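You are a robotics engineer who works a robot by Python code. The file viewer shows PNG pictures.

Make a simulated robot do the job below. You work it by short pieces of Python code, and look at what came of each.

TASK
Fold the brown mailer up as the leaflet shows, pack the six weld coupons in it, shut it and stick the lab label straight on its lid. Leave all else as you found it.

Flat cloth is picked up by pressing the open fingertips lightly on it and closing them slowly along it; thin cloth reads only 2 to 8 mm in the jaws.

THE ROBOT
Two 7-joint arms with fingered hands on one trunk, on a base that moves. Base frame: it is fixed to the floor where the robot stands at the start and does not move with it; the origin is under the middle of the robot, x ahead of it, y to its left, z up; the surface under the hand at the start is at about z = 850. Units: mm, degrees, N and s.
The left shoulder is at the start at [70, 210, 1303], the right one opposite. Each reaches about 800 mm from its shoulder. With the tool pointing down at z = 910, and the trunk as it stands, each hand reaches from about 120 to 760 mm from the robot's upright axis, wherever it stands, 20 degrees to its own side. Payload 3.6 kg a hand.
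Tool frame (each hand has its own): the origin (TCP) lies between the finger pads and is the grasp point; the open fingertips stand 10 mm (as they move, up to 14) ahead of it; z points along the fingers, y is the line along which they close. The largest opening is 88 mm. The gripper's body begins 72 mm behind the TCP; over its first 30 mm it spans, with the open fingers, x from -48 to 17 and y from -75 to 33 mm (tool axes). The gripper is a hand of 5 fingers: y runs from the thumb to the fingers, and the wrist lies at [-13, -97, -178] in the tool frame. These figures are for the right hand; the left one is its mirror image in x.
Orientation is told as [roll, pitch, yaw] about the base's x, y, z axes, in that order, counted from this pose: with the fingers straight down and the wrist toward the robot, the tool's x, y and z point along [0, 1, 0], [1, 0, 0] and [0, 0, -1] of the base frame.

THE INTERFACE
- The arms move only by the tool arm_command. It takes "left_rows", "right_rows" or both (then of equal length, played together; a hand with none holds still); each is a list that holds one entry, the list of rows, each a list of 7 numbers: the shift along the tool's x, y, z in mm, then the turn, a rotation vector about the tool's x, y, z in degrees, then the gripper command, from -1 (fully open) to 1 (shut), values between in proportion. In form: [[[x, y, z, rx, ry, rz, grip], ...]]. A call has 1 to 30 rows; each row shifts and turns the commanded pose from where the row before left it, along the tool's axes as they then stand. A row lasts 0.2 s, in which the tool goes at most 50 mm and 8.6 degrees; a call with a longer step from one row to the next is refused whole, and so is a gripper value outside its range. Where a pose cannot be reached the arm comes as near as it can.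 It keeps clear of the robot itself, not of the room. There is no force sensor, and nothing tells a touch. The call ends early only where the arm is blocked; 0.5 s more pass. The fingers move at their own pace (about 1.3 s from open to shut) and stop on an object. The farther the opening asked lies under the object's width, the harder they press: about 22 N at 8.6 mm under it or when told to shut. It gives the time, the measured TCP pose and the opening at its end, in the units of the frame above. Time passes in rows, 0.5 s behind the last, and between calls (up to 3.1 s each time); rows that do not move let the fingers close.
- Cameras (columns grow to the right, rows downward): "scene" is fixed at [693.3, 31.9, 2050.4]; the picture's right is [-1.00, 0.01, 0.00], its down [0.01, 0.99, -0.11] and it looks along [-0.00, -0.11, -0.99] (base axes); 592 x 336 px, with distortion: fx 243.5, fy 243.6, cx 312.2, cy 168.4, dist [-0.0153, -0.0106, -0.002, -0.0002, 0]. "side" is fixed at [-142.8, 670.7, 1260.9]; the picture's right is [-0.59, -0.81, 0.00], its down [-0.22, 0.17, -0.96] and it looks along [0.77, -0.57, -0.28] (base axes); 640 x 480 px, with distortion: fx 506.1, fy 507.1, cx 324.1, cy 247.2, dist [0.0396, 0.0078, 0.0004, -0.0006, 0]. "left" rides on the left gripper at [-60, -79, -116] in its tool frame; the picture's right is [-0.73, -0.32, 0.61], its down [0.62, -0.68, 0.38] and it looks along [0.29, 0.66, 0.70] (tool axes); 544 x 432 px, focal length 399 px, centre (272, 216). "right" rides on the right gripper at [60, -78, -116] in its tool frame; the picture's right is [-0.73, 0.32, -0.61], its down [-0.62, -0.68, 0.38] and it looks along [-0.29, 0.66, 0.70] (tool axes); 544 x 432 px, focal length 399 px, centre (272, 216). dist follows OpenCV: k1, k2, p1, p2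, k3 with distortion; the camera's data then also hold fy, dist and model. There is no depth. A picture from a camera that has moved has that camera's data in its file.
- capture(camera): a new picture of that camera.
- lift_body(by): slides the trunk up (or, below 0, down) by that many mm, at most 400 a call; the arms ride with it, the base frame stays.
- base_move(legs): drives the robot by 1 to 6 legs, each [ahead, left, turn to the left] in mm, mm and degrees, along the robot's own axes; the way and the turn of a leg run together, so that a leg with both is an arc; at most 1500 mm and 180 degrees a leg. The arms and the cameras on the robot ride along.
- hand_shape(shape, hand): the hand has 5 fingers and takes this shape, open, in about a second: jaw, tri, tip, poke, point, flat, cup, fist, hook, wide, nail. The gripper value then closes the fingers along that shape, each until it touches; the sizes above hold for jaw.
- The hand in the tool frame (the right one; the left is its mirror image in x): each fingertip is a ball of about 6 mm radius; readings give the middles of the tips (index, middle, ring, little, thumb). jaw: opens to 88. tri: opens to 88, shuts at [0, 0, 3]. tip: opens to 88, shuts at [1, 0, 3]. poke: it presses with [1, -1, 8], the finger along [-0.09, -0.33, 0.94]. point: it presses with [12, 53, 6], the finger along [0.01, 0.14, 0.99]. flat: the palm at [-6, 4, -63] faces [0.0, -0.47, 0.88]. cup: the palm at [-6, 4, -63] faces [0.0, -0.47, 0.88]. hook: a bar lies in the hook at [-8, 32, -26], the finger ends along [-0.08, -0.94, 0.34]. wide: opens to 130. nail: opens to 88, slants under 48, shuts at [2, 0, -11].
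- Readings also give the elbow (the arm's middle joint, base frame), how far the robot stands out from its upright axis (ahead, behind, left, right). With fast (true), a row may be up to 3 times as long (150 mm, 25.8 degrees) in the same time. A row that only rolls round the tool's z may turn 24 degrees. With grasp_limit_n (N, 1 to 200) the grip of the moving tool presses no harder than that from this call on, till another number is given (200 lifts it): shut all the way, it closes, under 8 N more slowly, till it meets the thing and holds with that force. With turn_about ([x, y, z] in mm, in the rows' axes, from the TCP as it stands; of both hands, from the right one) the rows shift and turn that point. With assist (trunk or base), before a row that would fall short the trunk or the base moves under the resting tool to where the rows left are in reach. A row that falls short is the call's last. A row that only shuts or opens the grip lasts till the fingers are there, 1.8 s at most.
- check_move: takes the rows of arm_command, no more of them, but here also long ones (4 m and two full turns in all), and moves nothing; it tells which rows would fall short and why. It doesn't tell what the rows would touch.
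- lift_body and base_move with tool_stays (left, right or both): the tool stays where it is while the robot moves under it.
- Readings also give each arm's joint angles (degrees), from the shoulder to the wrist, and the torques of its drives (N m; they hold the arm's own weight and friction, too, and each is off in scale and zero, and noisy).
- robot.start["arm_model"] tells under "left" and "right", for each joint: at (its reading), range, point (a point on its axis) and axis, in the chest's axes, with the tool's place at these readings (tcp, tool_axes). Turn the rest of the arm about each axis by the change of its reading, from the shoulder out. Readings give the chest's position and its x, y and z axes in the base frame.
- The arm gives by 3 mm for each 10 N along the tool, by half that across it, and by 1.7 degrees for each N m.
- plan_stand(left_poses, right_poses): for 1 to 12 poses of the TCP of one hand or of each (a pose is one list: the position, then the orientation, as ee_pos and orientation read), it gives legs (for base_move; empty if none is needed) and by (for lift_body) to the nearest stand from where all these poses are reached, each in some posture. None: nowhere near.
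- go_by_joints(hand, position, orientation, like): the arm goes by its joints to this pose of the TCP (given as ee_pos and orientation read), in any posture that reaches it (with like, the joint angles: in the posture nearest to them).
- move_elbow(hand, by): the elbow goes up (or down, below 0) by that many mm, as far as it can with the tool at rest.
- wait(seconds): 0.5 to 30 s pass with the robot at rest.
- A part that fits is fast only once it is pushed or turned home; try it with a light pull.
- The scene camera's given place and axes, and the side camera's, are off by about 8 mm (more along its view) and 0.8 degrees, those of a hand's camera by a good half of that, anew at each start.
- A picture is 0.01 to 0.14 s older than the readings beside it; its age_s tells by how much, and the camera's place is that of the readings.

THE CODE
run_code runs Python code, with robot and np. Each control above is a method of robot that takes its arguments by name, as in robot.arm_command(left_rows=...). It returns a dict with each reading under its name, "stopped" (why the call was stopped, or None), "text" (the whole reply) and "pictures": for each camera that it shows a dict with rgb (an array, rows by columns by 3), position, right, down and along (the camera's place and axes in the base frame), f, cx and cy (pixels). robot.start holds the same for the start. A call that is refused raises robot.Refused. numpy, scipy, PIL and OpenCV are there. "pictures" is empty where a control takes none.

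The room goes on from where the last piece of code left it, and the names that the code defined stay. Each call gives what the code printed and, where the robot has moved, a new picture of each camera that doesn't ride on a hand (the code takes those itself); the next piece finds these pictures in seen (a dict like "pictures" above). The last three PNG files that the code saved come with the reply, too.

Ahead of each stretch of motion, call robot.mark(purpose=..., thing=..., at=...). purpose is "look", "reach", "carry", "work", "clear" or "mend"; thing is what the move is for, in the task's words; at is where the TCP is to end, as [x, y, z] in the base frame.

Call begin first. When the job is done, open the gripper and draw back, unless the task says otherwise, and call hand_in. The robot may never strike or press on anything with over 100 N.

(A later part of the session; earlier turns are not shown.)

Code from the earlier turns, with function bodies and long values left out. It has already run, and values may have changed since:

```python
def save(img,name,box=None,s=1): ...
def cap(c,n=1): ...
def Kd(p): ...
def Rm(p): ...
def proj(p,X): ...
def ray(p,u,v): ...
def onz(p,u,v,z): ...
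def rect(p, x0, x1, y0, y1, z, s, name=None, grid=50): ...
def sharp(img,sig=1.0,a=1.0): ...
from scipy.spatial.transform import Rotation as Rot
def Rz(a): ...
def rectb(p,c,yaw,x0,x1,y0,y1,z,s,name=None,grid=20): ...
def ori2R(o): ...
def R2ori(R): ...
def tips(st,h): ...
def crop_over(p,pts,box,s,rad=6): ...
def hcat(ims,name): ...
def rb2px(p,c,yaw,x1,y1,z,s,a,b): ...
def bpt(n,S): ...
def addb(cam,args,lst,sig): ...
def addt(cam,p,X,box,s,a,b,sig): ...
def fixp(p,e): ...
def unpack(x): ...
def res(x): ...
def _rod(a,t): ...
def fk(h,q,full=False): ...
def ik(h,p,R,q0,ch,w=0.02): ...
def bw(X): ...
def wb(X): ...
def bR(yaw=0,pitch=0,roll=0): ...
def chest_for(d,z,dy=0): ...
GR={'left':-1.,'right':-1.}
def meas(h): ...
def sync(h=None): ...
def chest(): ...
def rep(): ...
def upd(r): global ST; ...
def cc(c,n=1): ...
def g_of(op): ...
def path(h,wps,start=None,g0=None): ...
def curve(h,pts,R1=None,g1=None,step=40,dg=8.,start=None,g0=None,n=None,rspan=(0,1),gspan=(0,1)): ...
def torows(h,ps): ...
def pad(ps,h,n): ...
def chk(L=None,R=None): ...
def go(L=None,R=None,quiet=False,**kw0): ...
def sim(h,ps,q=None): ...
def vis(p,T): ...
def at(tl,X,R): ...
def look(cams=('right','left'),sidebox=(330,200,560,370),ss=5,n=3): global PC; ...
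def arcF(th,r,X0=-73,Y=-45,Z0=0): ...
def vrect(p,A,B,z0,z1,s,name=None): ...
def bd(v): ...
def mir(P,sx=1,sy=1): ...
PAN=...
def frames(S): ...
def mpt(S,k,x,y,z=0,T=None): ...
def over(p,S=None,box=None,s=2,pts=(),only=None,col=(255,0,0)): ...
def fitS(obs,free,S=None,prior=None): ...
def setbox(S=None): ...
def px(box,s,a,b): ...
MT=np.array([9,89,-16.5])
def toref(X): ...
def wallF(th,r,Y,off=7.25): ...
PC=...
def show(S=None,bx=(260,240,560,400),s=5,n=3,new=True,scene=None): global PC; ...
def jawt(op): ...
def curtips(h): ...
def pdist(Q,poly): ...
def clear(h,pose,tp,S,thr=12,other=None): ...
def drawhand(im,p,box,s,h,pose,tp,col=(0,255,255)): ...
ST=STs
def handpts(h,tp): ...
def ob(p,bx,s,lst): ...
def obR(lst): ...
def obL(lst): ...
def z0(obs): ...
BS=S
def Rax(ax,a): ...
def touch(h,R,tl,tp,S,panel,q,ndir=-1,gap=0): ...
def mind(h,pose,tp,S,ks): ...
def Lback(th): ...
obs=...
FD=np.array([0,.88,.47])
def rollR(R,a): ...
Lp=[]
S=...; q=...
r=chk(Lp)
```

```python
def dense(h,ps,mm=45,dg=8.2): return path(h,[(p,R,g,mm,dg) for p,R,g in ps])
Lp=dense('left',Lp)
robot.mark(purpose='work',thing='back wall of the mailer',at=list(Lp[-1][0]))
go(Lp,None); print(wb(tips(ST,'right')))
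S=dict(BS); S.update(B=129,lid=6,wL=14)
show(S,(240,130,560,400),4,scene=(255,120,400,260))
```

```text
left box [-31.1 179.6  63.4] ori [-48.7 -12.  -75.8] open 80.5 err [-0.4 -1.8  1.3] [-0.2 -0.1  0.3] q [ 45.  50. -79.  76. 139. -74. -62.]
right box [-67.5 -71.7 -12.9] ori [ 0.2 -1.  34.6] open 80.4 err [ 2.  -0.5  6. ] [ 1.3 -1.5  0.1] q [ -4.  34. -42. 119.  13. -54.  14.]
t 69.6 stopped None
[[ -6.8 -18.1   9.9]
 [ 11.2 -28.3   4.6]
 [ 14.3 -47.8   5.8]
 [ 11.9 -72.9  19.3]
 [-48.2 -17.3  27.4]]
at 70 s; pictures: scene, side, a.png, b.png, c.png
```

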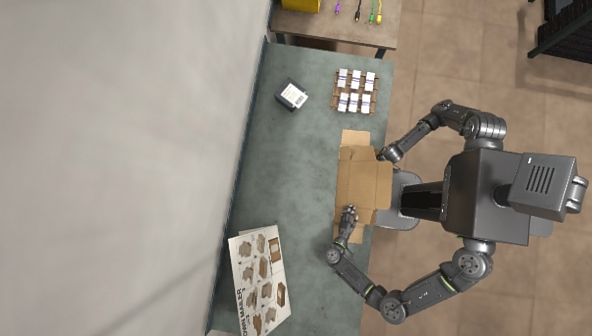

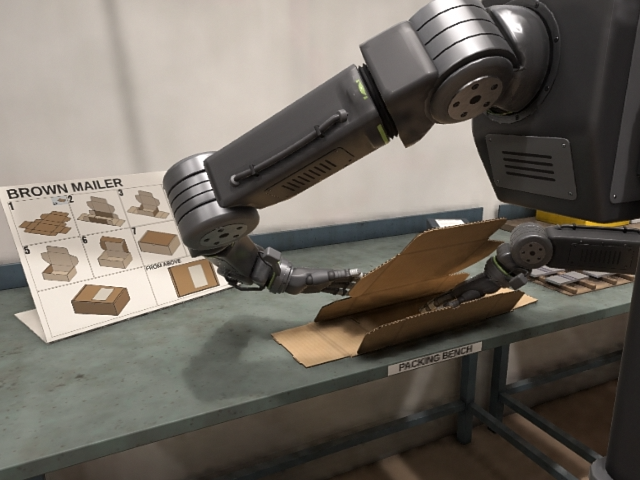

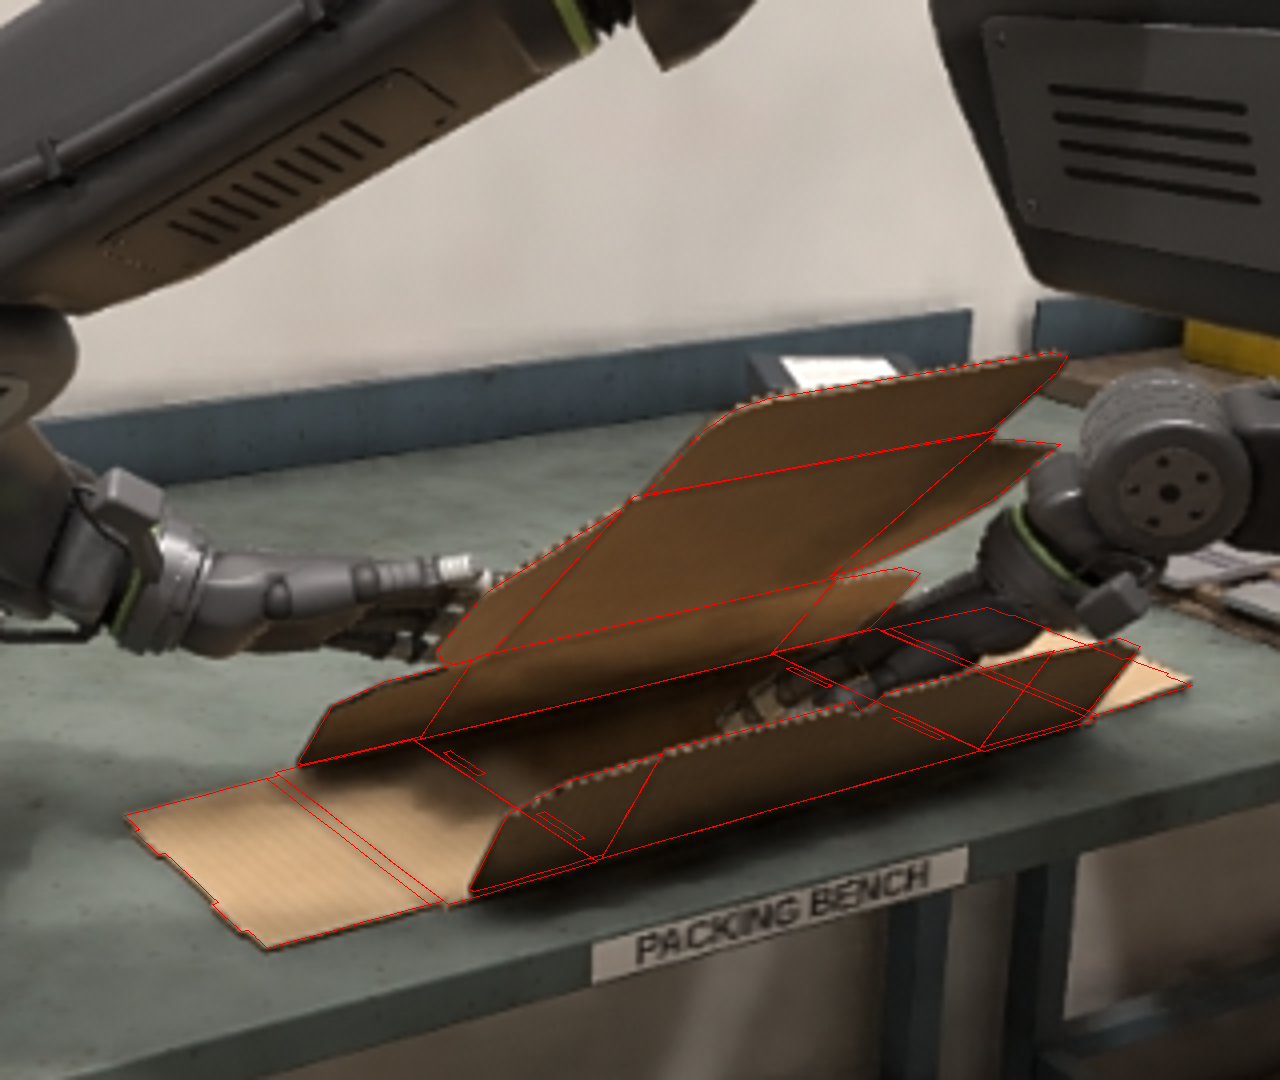

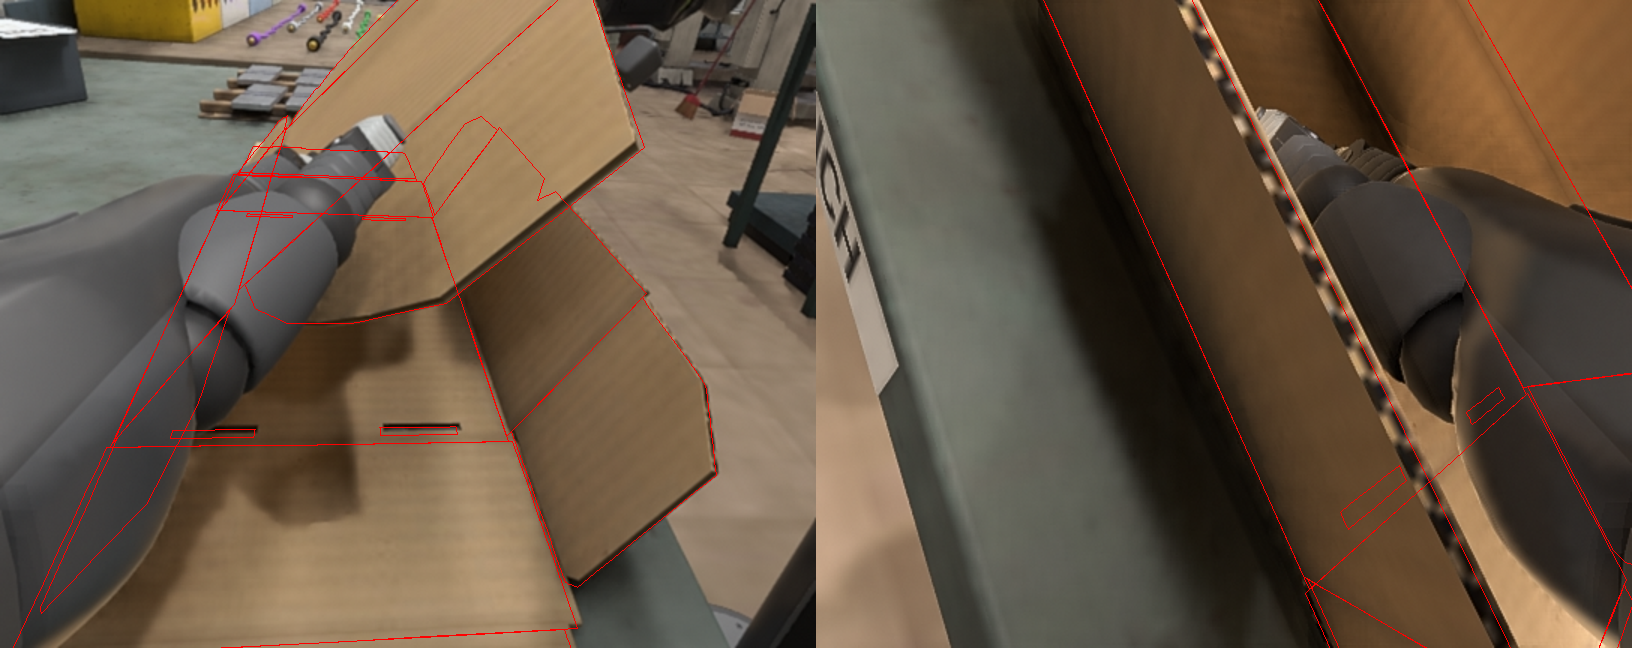

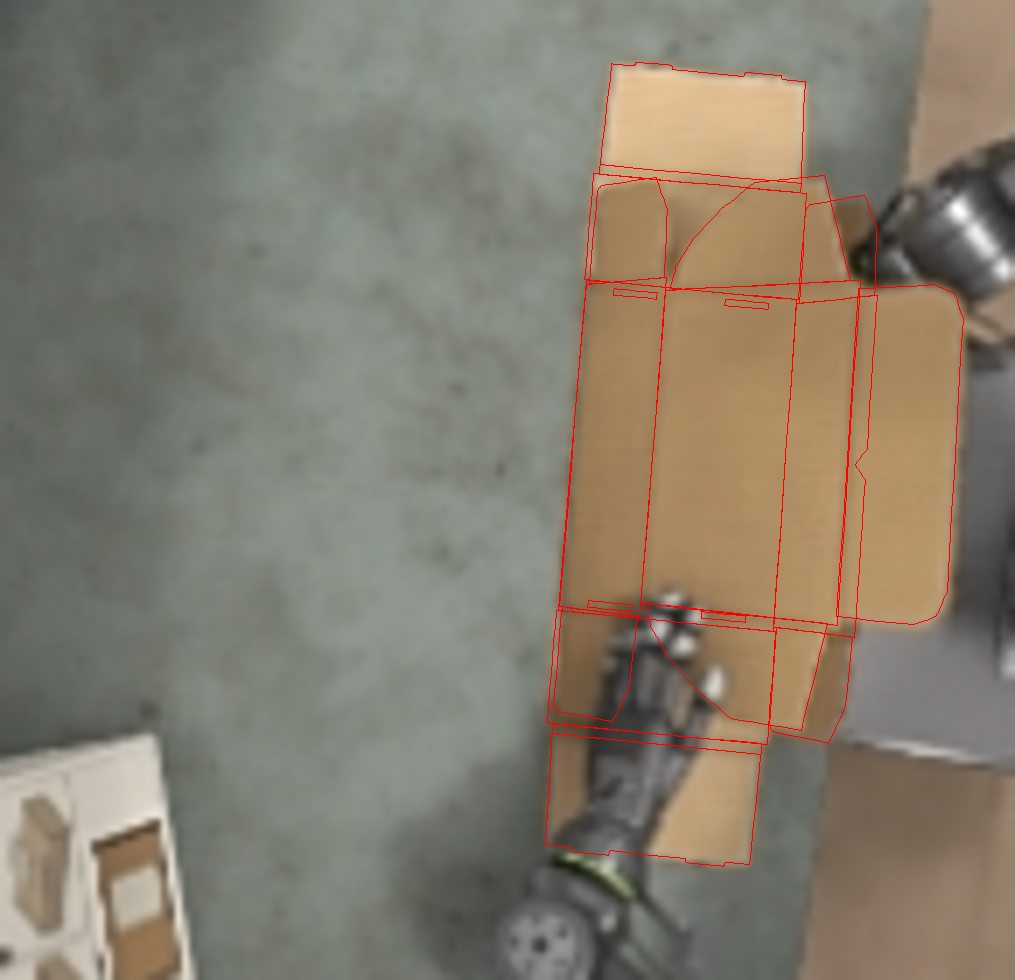

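```python
q=np.array(ST['left_joint angles']); Lp=[]
for th,ro,ya,Y in [(120,48,-96,102),(108,48,-95,102),(96,46,-93,104),(85,42,-91,106),(75,36,-90,110),(66,30,-89,118),(58,24,-88,126)]:
    R=rollR(bR(ya,-19),-ro); S=dict(BS,B=th,lid=4,wL=12); T=frames(S)
    Rp_,t=T['lid']; o,lab=handpts('left','flat'); base=(o[:,:3]-MT)@R.T
    for d in np.arange(60,-10,-.5):
        X=Rp_@np.array([176,Y,-d])+t
        dd=np.min([pdist((base+X-T[k][1])@T[k][0],PAN[k][3])-o[:,3]-1.25 for k in('lid','wL','B','eBL')],0)
        if dd.min()<=0: break
    p=X-R@MT; q,e,mg=ik('left',p,R,q,chest(),.1); Lp.append((p,R,-1.))
    print(th,d,wb(X),q.round(),round(e,1),clear('left',(p,R),'flat',S,8))
Lp=dense('left',Lp); r=chk(Lp)
if 'every row' in r['text']:
    robot.mark(purpose='clear',thing='back wall of the mailer',at=list(Lp[-1][0]))
    go(Lp,None)
    S=dict(BS); S.update(B=70,lid=2,wL=10)
    show(S,(240,130,560,400),4,scene=(255,120,400,260))
```

```text
120 7.0 [ 29.7 102.   91.3] [ 49.  48. -80.  72. 139. -75. -60.] 0.1 B:ring2 5 | lid:index2 0,middle2 1,ring2 5 | eBL:ring2 7 | wL:index2 -0,middle2 2,ring2 5
108 11.0 [ 53.1 102.  100.4] [ 52.  46. -81.  68. 140. -77. -60.] 0.2 lid:index2 0,middle2 4 | wL:index2 -0,thumb2 5,middle2 5
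96 17.5 [ 80.6 104.  104. ] [ 54.  44. -82.  62. 141. -78. -62.] 0.2 lid:index2 3 | wL:thumb2 -0,index2 2,thumb1 5
85 29.0 [111.7 106.  100.9] [ 56.  39. -81.  53. 142. -79. -66.] 0.3 wL:thumb2 -0,thumb1 5
75 37.0 [136.3 110.   91.6] [ 57.  35. -81.  43. 141. -80. -74.] 0.4 wL:thumb2 -0,thumb1 5
66 40.5 [152.9 118.   79.8] [ 57.  30. -81.  33. 141. -81. -83.] 0.7 wL:thumb2 -0
58 21.0 [145.9 126.   77.4] [ 55.  36. -80.  43. 140. -75. -85.] 0.1 wL:index2 -0,index1 -0,index0 4
7 rows: every row is in reach
left fingertips at the last pose, as now bent (base frame): [[648.0, 86.0, 937.0], [665.0, 77.0, 931.0], [683.0, 84.0, 923.0], [701.0, 105.0, 920.0], [629.0, 124.0, 954.0]]
left box [112.7 203.1  43.2] ori [-24.6 -16.5 -76.9] open 0.0 err [0.6 0.8 1.9] [ 0.1 -0.1 -0.3] q [ 55.  37. -80.  45. 140. -74. -85.]
right box [-67.6 -71.4 -13.1] ori [ 0.2 -0.9 34.6] open 80.4 err [ 1.9 -0.2  5.8] [ 1.2 -1.5  0.1] q [ -4.  34. -42. 119.  13. -54.  14.]
t 71.7 stopped None
at 72 s; pictures: scene, side, a.png, b.png, c.png
```

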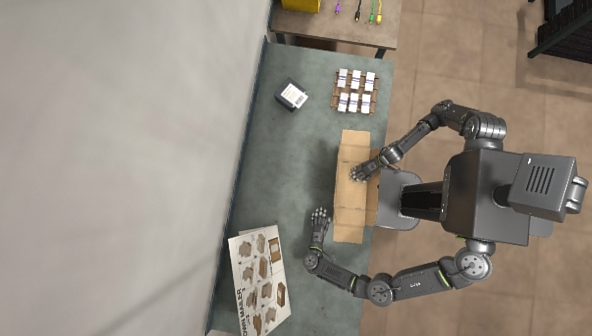

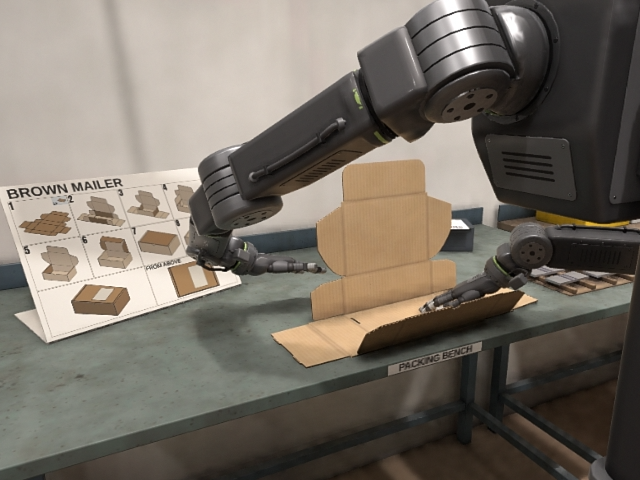

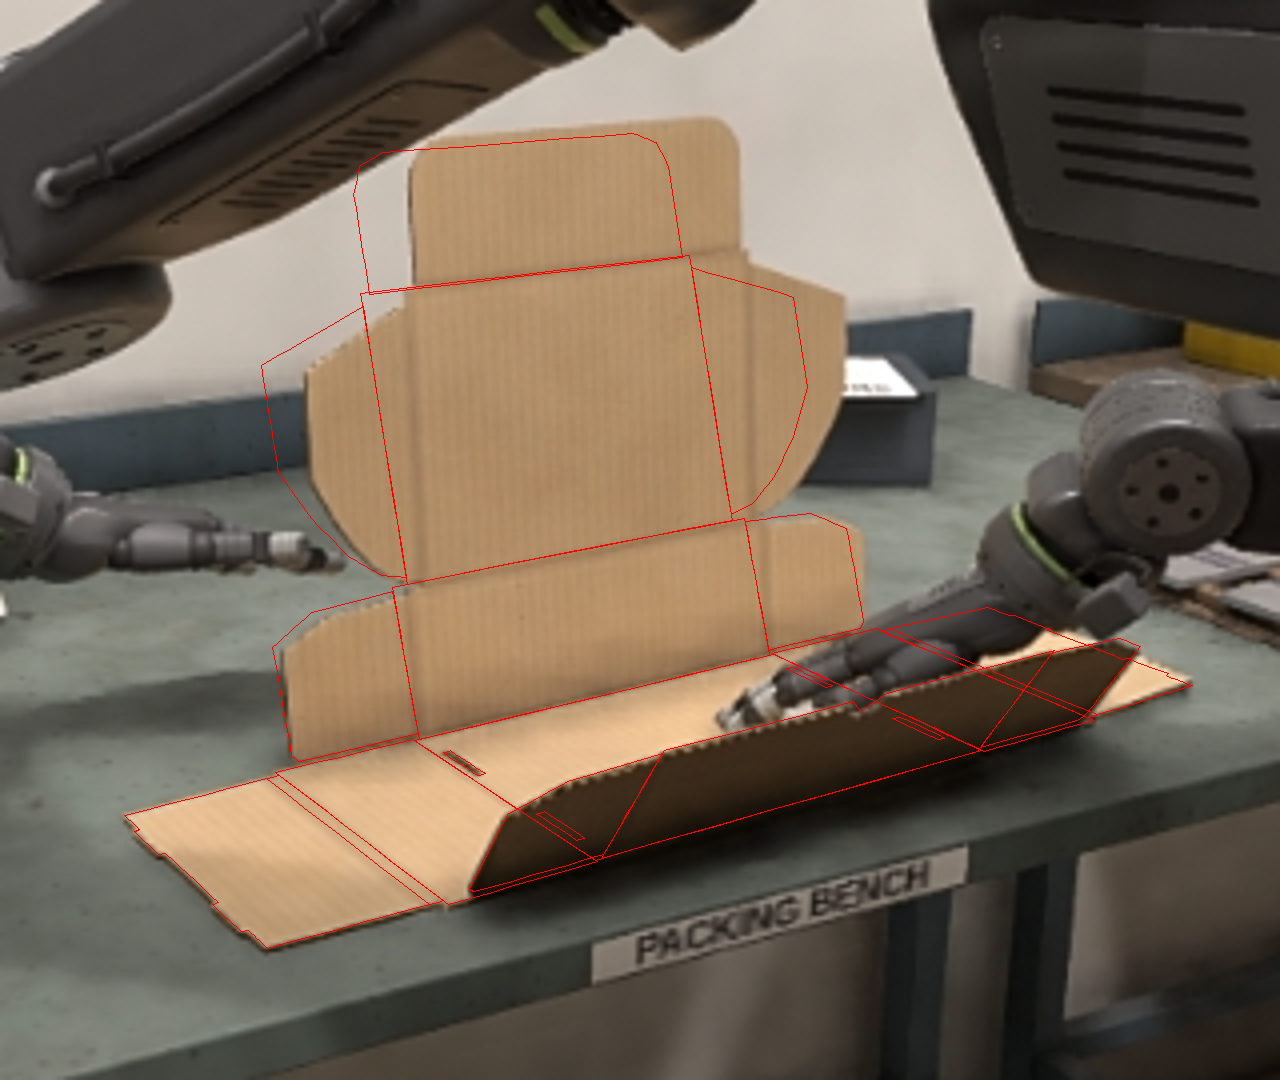

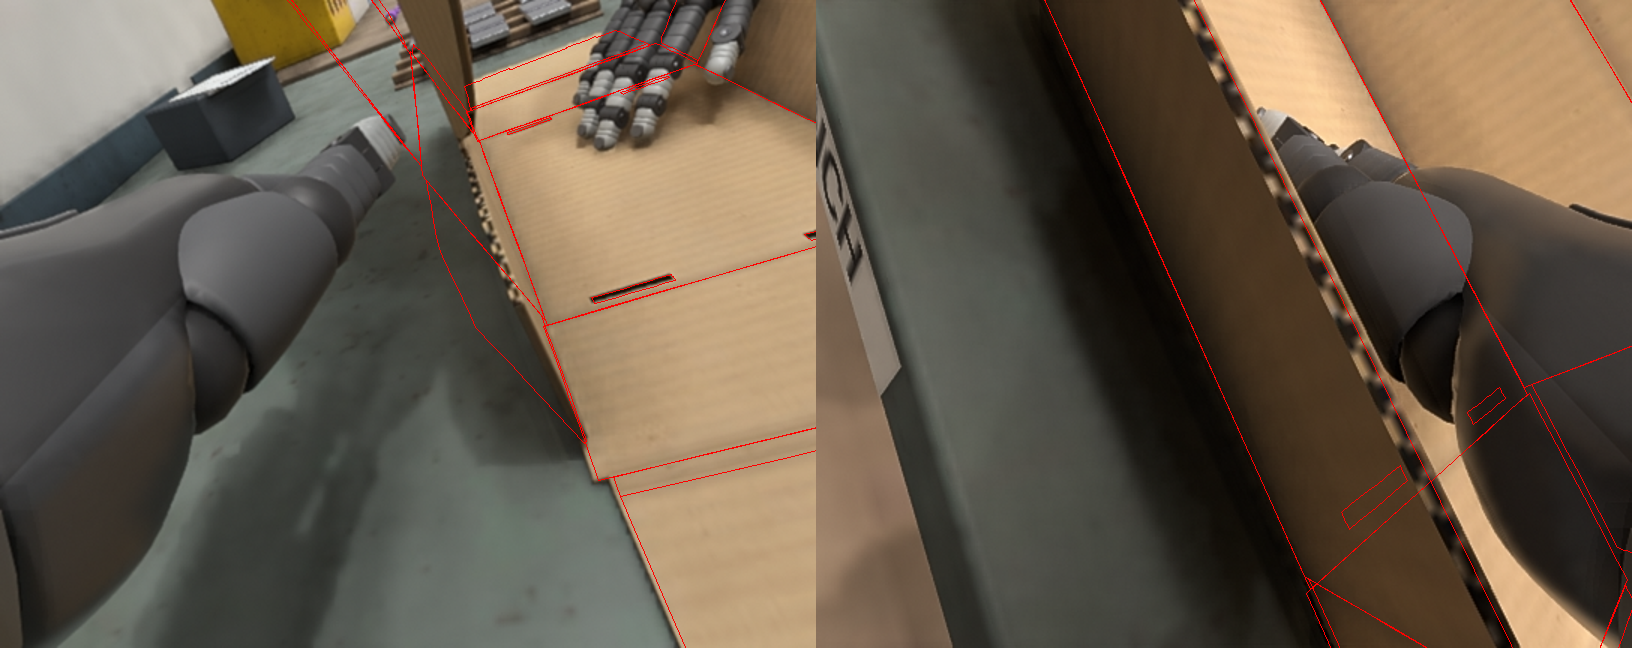

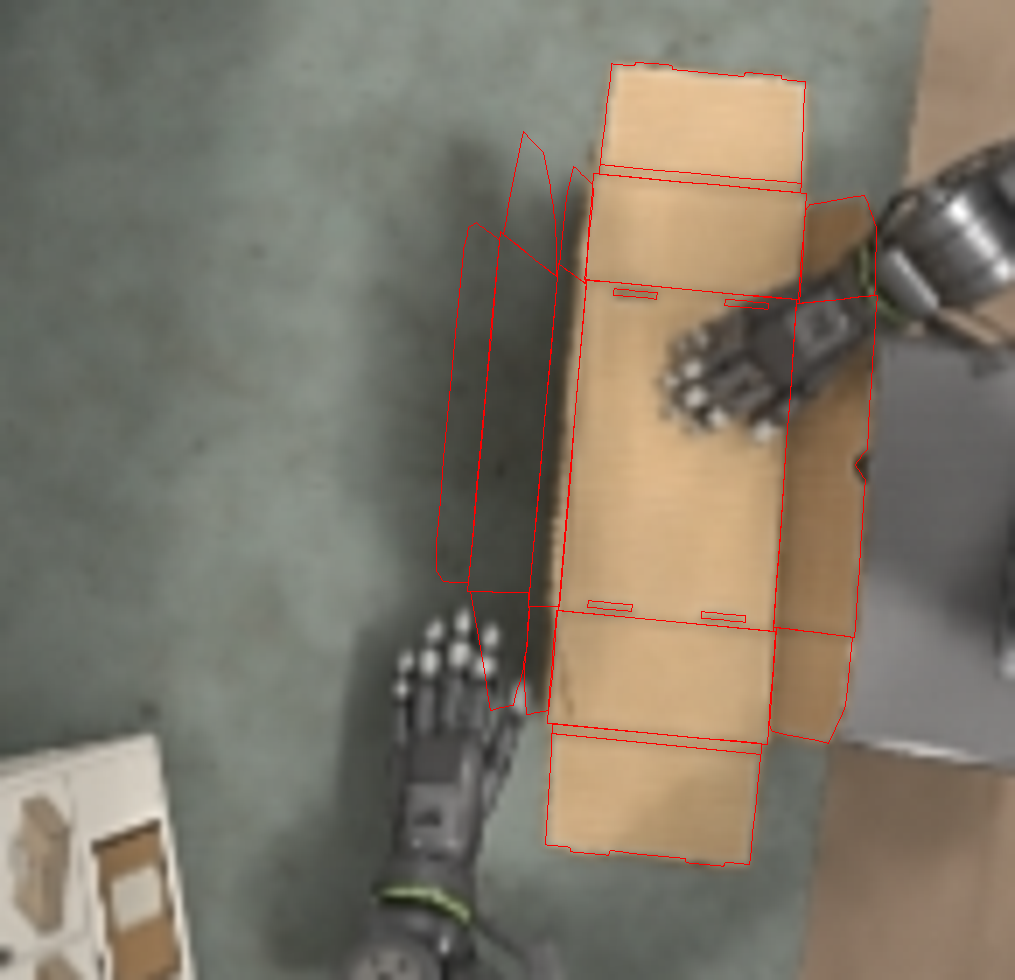

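```python
obs=z0(ob(PC['side'],(240,130),4,[('wL',(271.5,175.3),305,373),('wR',(271.5,-175.3),846,296),('lid',(302,106),404,289),('lid',(302,-106),748,250),('eBL',(135.7,186.7),282,648),('eBR',(135.7,-186.7),863,528),('iL',(70.6,278.5),124,815),('iL',(-70.6,278.5),266,948),('base',(40,111.3,1.2),463,763),('iR',(-70.6,-278.5),1193,684),('eFL',(-135.7,186.7),505,816),('eFR',(-135.7,-186.7),1135,647),('B',(153,115),403,587),('tuck',(352,-101),740,148)])+obL([('base',(40,111.3,1.2),632,288),('eBL',(135.7,186.7),517,300)]))
BS=fitS(obs,['x','y','yaw','F','B','lid','wL','tuck'],dict(BS,B=80,lid=3,wL=10)); setbox()
show(BS,(240,130,560,400),4,new=False)
```

```text
{'x': np.float64(-31.6), 'y': np.float64(-22.8), 'yaw': np.float64(3.6), 'F': np.float64(59.2), 'B': np.float64(82.0), 'lid': np.float64(2.3), 'wL': np.float64(12.4), 'tuck': np.float64(1.2)} res [ 0.1 -1.  -0.2 -0.8  1.3 -0.4 -0.2 -0.3  0.4  0.1 -0.1  0.4 -0.1 -0.  -0.1 -0.1  0.1 -0.6 -0.1  0.6  0.2 -0.7  1.1 -0.1  1.2  0.4 -0.   1.7 -0.3 -0.3  0.2
  3.1]
at 72 s; pictures: a.png, b.png
```

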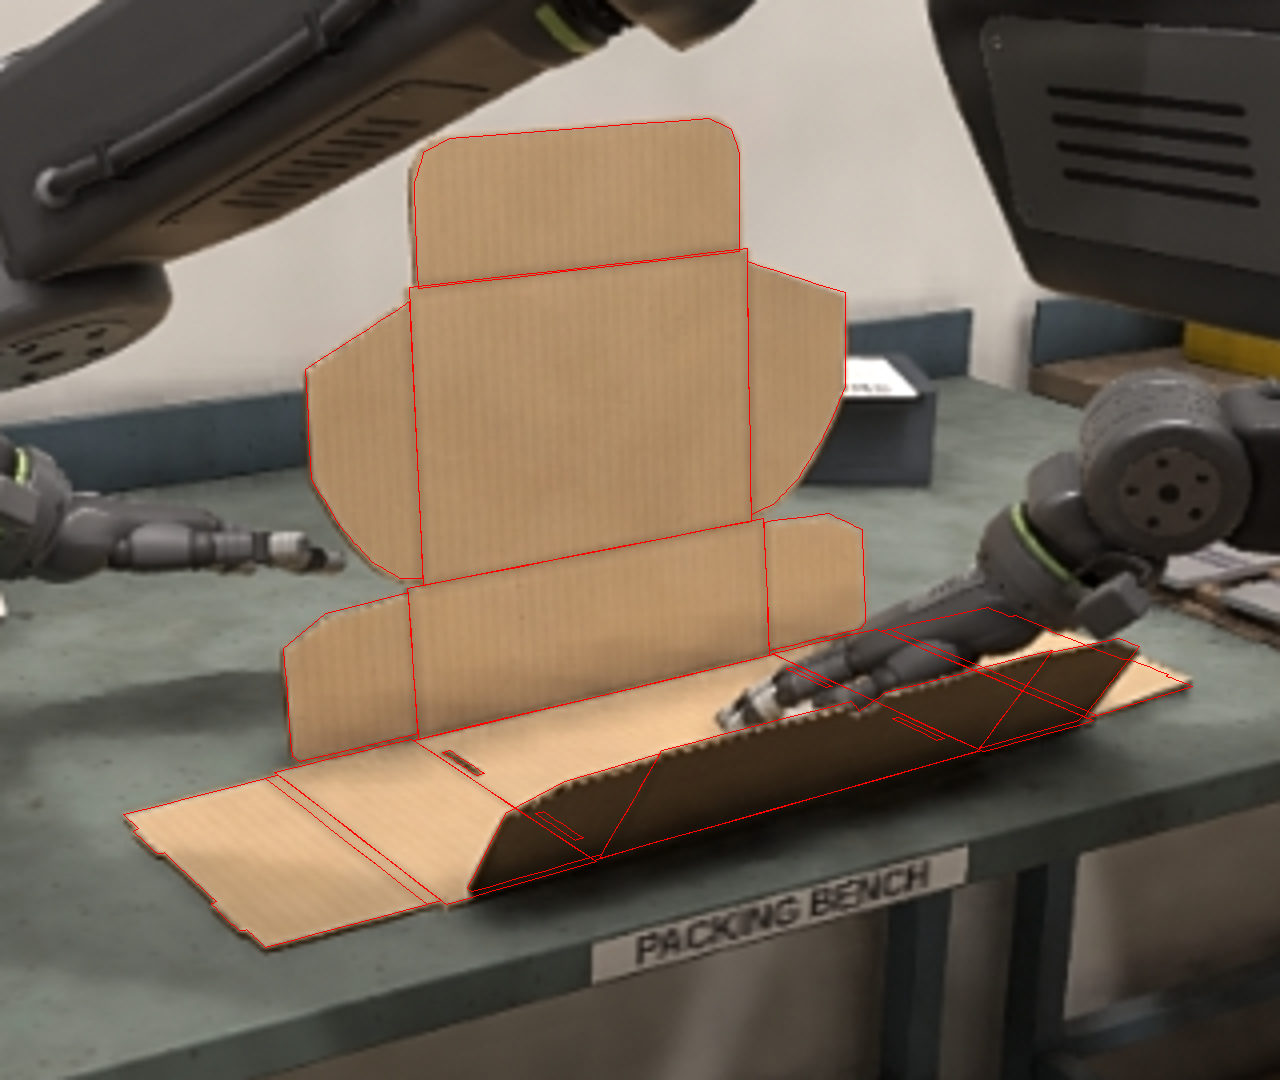

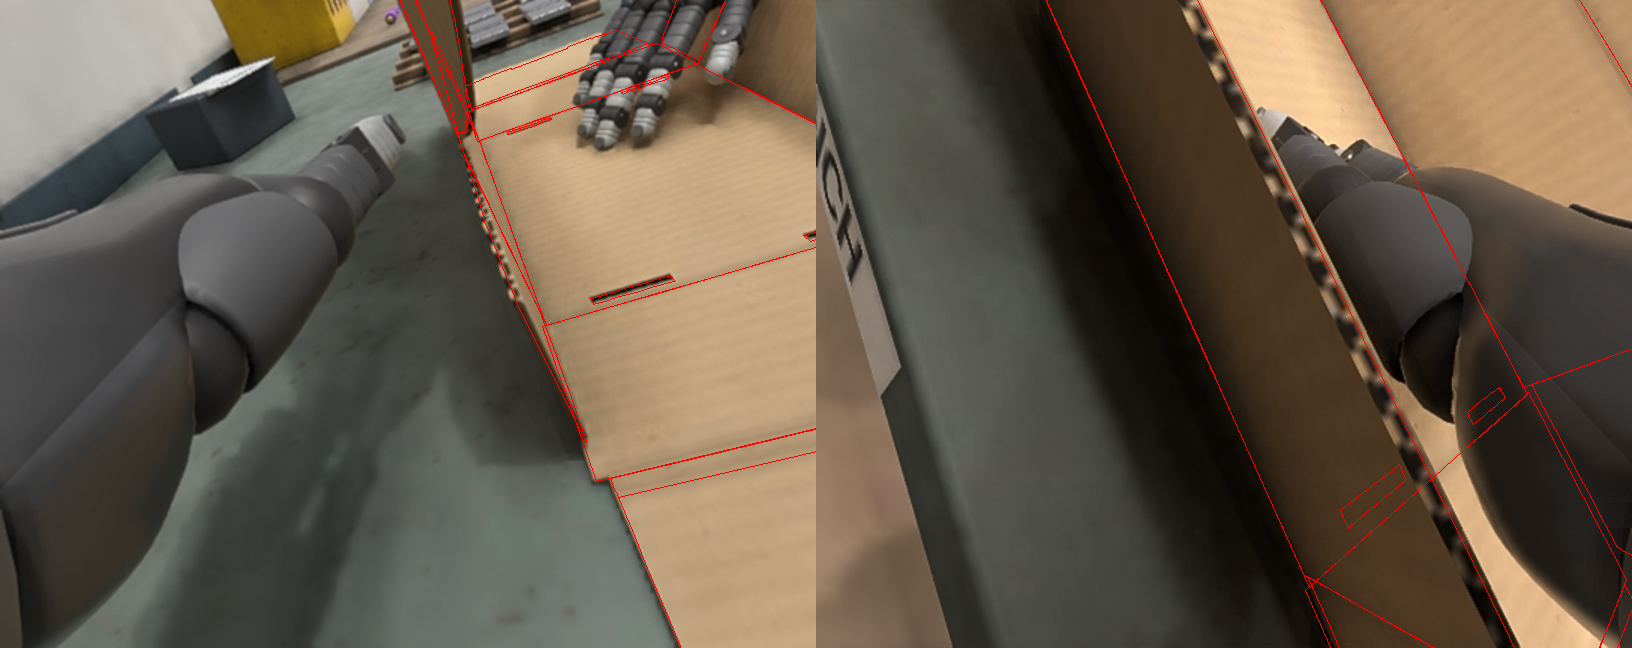

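```python
def touch2(h,R,tl,tp,S,panel,q,dmax=45):
    T=frames(S); Rp_,t=T[panel]; o,lab=handpts(h,tp); base=(o[:,:3]-tl)@R.T
    for d in np.arange(dmax,-10,-.5):
        X=Rp_@np.array([q[0],q[1],-d])+t; Q=(base+X-t)@Rp_; dd=pdist(Q,PAN[panel][3])-o[:,3]-1.25
        if dd.min()<=0: i=dd.argmin(); return X-R@tl,lab[i],d,Q[i]
    return X-R@tl,None,d,None
def plan_ear(h,panel,spec,tl,tp='flat',S0=None,other=None):
    q=np.array(ST[h+'_joint angles']); out=[]; sg=1 if h=='left' else -1
    for ph,ya,pi,ro,hx,r in spec:
        R=rollR(bR(ya,pi),-ro*sg); S=dict(S0 or BS); S[panel]=ph
        p,lb,d,Q=touch2(h,R,tl,tp,S,panel,((75.5+hx)*(1 if panel[1]=='B' else -1),(115+r)*(1 if panel[2]=='L' else -1)))
        q,e,mg=ik(h,p,R,q,chest(),.1); out.append((p,R,GR[h]))
        print(ph,lb,d,'h %.0f r %.0f'%(abs(Q[0])-75.5,abs(Q[1])-115),wb(p+R@tl),q.round(),round(e,1),clear(h,(p,R),tp,S,7,other))
    return out
oth=(meas('right'),curtips('right'))
spec=[(-8,-90,-14,10,42,48),(10,-90,-14,10,42,48),(25,-90,-13,8,42,48),(42,-88,-12,5,42,50),(60,-84,-11,2,42,52),(78,-78,-10,0,42,55),(95,-71,-9,0,42,56),(110,-65,-8,0,42,57),(124,-60,-8,0,42,58),(136,-56,-8,0,42,58)]
EB=plan_ear('left','eBL',spec,MT,other=oth)
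print()
spec=[(-8,-90,-10,10,48,52),(10,-90,-10,10,48,52),(28,-90,-9,14,47,52),(46,-91,-8,20,46,53),(64,-93,-6,26,45,54),(82,-96,-4,32,44,56),(98,-100,-2,38,44,57),(112,-104,0,44,44,58),(125,-108,2,48,44,58),(136,-112,4,50,44,58)]
EF=plan_ear('left','eFL',spec,MT,S0=dict(BS,eBL=85),other=oth)
```

```text
-8 index1 31.0 h 58 r 72 [118.4 158.2  37.6] [ 51.  42. -79.  51. 135. -66. -98.] 0.1 eBL:index1 -0,index2 0
10 index2 24.5 h 45 r 60 [ 97.  166.5  40.6] [ 48.  47. -78.  59. 134. -64. -97.] 0.1 eBL:index2 -0,index1 1
25 index2 21.0 h 45 r 64 [ 80.1 167.4  43. ] [ 47.  52. -77.  67. 132. -60. -95.] 0.1 eBL:index2 -0,index1 5
42 index2 16.5 h 44 r 69 [ 60.4 163.2  45.8] [ 44.  57. -76.  78. 129. -52. -93.] 0.1 eBL:index2 -0
60 index2 11.0 h 43 r 73 [ 42.2 150.5  48.3] [ 41.  62. -77.  89. 125. -42. -87.] 0.1 eBL:index2 -0,middle2 3
78 middle2 7.5 h 43 r 56 [ 29.6 133.8  50.1] [ 40.  65. -80. 100. 117. -30. -76.] 0.2 eBL:middle2 -0,index2 2
95 middle2 7.5 h 43 r 57 [ 25.5 117.6  50.7] [ 42.  66. -85. 107.  98. -20. -52.] 0.6 eBL:middle2 -0,index2 5
110 middle2 7.5 h 43 r 58 [ 25.8 102.6  50.7] [ 33.  65. -76. 112.  68. -21. -21.] 0.9 eBL:middle2 -0
124 middle2 7.0 h 43 r 59 [29.9 88.4 50.1] [ 24.  62. -67. 115.  50. -25.  -3.] 0.4 eBL:middle2 -0,ring2 6
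136 middle2 7.0 h 43 r 59 [36.5 78.1 49.2] [ 19.  58. -62. 116.  40. -29.   6.] 0.2 eBL:middle2 -0,ring2 3

-8 little2 38.0 h 30 r 78 [-138.6  161.2   19.5] [ 33.  76. -91. 110. 128. -28. -96.] 0.5 eFL:little2 -0,ring1 2,ring2 5
10 ring2 24.5 h 46 r 73 [-113.   170.5   34.8] [ 35.  77. -89. 109. 128. -33. -93.] 0.0 eFL:ring2 -0,ring1 -0
28 ring2 16.5 h 42 r 74 [-91.1 168.7  46.7] [ 39.  76. -87. 108. 126. -38. -84.] 0.1 eFL:ring2 -0,ring1 4
46 ring2 10.0 h 34 r 69 [-72.3 159.   56.7] [ 43.  73. -87. 106. 123. -44. -73.] 0.1 eFL:ring2 -0,middle2 2
64 middle2 7.5 h 46 r 54 [-59.7 145.4  63.1] [ 47.  70. -87. 105. 120. -49. -63.] 0.1 eFL:middle2 -0,ring2 3
82 middle2 7.5 h 45 r 56 [-51.3 130.2  66.9] [ 50.  65. -88. 103. 118. -55. -54.] 0.1 eFL:middle2 -0
98 middle2 7.5 h 45 r 58 [-48.6 114.5  68.5] [ 54.  61. -89. 101. 117. -60. -48.] 0.1 eFL:middle2 -0,index2 5
112 middle2 7.5 h 45 r 59 [-49.4 100.2  68. ] [ 57.  57. -91.  99. 117. -64. -42.] 0.1 eFL:middle2 -0,index2 4
125 middle2 7.0 h 45 r 59 [-53.7  87.5  65.4] [ 60.  53. -94.  97. 117. -67. -38.] 0.1 eFL:middle2 -0,index2 3
136 middle2 7.0 h 45 r 59 [-59.1  78.1  62.2] [ 63.  50. -96.  96. 116. -68. -36.] 0.1 eFL:middle2 -0,index2 3
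at 72 s; pictures: none, as the robot has not moved
```

```python
spec=[(-8,-90,-14,10,42,46),(10,-90,-14,10,42,45),(25,-90,-13,8,42,44),(42,-88,-12,5,42,44),(60,-84,-11,2,42,47),(78,-78,-10,0,42,53),(95,-71,-9,0,42,56),(110,-65,-8,0,42,57),(124,-61,-8,0,42,58),(137,-58,-8,0,42,58)]
EB=plan_ear('left','eBL',spec,MT,other=oth)
A=curve('left',[at(MT,[142,158,55],EB[0][1]),EB[0][0]],EB[0][1],step=22)
for a in A: print('  ',clear('left',a[:2],'flat',BS,8))
Rl=bR(-72,-8)
B_=curve('left',[at(MT,[22,110,52],Rl),at(MT,[12,160,55],Rl)],Rl,start=EB[-1][:2],step=22)
Lp=dense('left',A+EB[1:]); r=chk(Lp+B_)
if 'every row' in r['text']:
    robot.mark(purpose='work',thing='left back ear of the mailer',at=list(Lp[-1][0]))
    go(Lp,None); Pa={c:cc(c,2) for c in ('side','scene','left')}
    robot.mark(purpose='clear',thing='left back ear of the mailer',at=list(B_[-1][0]))
    go(B_,None)
    S=dict(BS,eBL=85); show(S,(240,200,560,400),4)
    hcat([over(Pa['scene'],dict(BS,eBL=135),box=(315,190,390,250),s=10),over(PC['scene'],S,box=(315,190,390,250),s=10)],'c.png')
```

```text
-8 index1 31.5 h 59 r 73 [118.6 156.2  37.6] [ 51.  42. -79.  51. 135. -66. -98.] 0.1 eBL:index1 -0,index2 1,index0 6
10 index2 24.5 h 45 r 57 [ 97.5 163.6  40.6] [ 49.  47. -78.  59. 134. -63. -96.] 0.1 eBL:index2 -0,index1 1
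25 index2 21.0 h 45 r 60 [ 81.8 163.8  42.8] [ 47.  51. -77.  67. 132. -59. -95.] 0.1 eBL:index2 -0,index1 4
42 index2 16.5 h 44 r 63 [ 64.3 158.7  45.2] [ 44.  56. -76.  77. 129. -52. -92.] 0.1 eBL:index2 -0
60 index2 11.0 h 43 r 68 [ 46.5 148.   47.7] [ 41.  61. -77.  89. 125. -42. -87.] 0.1 eBL:index2 -0,middle2 3
78 middle2 7.5 h 43 r 54 [ 31.6 133.4  49.8] [ 40.  65. -80.  99. 117. -30. -76.] 0.2 eBL:middle2 -0,index2 1
95 middle2 7.5 h 43 r 57 [ 25.5 117.6  50.7] [ 42.  66. -85. 107.  98. -20. -52.] 0.6 eBL:middle2 -0,index2 5
110 middle2 7.5 h 43 r 58 [ 25.8 102.6  50.7] [ 33.  65. -76. 112.  68. -21. -21.] 0.9 eBL:middle2 -0
124 middle2 7.0 h 43 r 59 [29.9 88.4 50.1] [ 26.  62. -69. 114.  52. -25.  -6.] 0.4 eBL:middle2 -0,ring2 5
137 middle2 7.0 h 43 r 59 [37.1 77.4 49.1] [ 23.  59. -65. 115.  44. -28.   2.] 0.2 eBL:middle2 -0,ring2 2
   
   
   eBL:thumb2 7
17 rows: every row is in reach
left fingertips at the last pose, as now bent (base frame): [[515.0, 134.0, 905.0], [536.0, 128.0, 903.0], [552.0, 137.0, 908.0], [567.0, 159.0, 918.0], [485.0, 161.0, 923.0]]
left box [-15.7 145.8  23.2] ori [  0.   -7.9 -57.8] open 0.0 err [0.3 0.4 2.9] [0.1 0.1 0.2] q [ 35.  61. -80. 116.  35. -24.  16.]
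right box [-67.1 -71.6 -12.8] ori [ 0.2 -0.9 34.8] open 80.4 err [2.4 0.2 6.1] [ 1.2 -1.4  0.1] q [ -4.  34. -42. 118.  13. -54.  13.]
t 74.8 stopped None
left box [-23.5 238.4  27.5] ori [  0.1  -8.3 -71.9] open 0.0 err [-0.5 -0.4  1.2] [-0.3 -0.2  0.1] q [ 53.  73. -99. 108. 119. -18. -73.]
right box [-67.8 -72.1 -12.8] ori [ 0.2 -1.  34.8] open 80.4 err [ 1.7 -0.3  6.1] [ 1.3 -1.5  0.1] q [ -4.  34. -42. 118.  13. -53.  14.]
t 76.6 stopped None
at 77 s; pictures: scene, side, a.png, b.png, c.png
```

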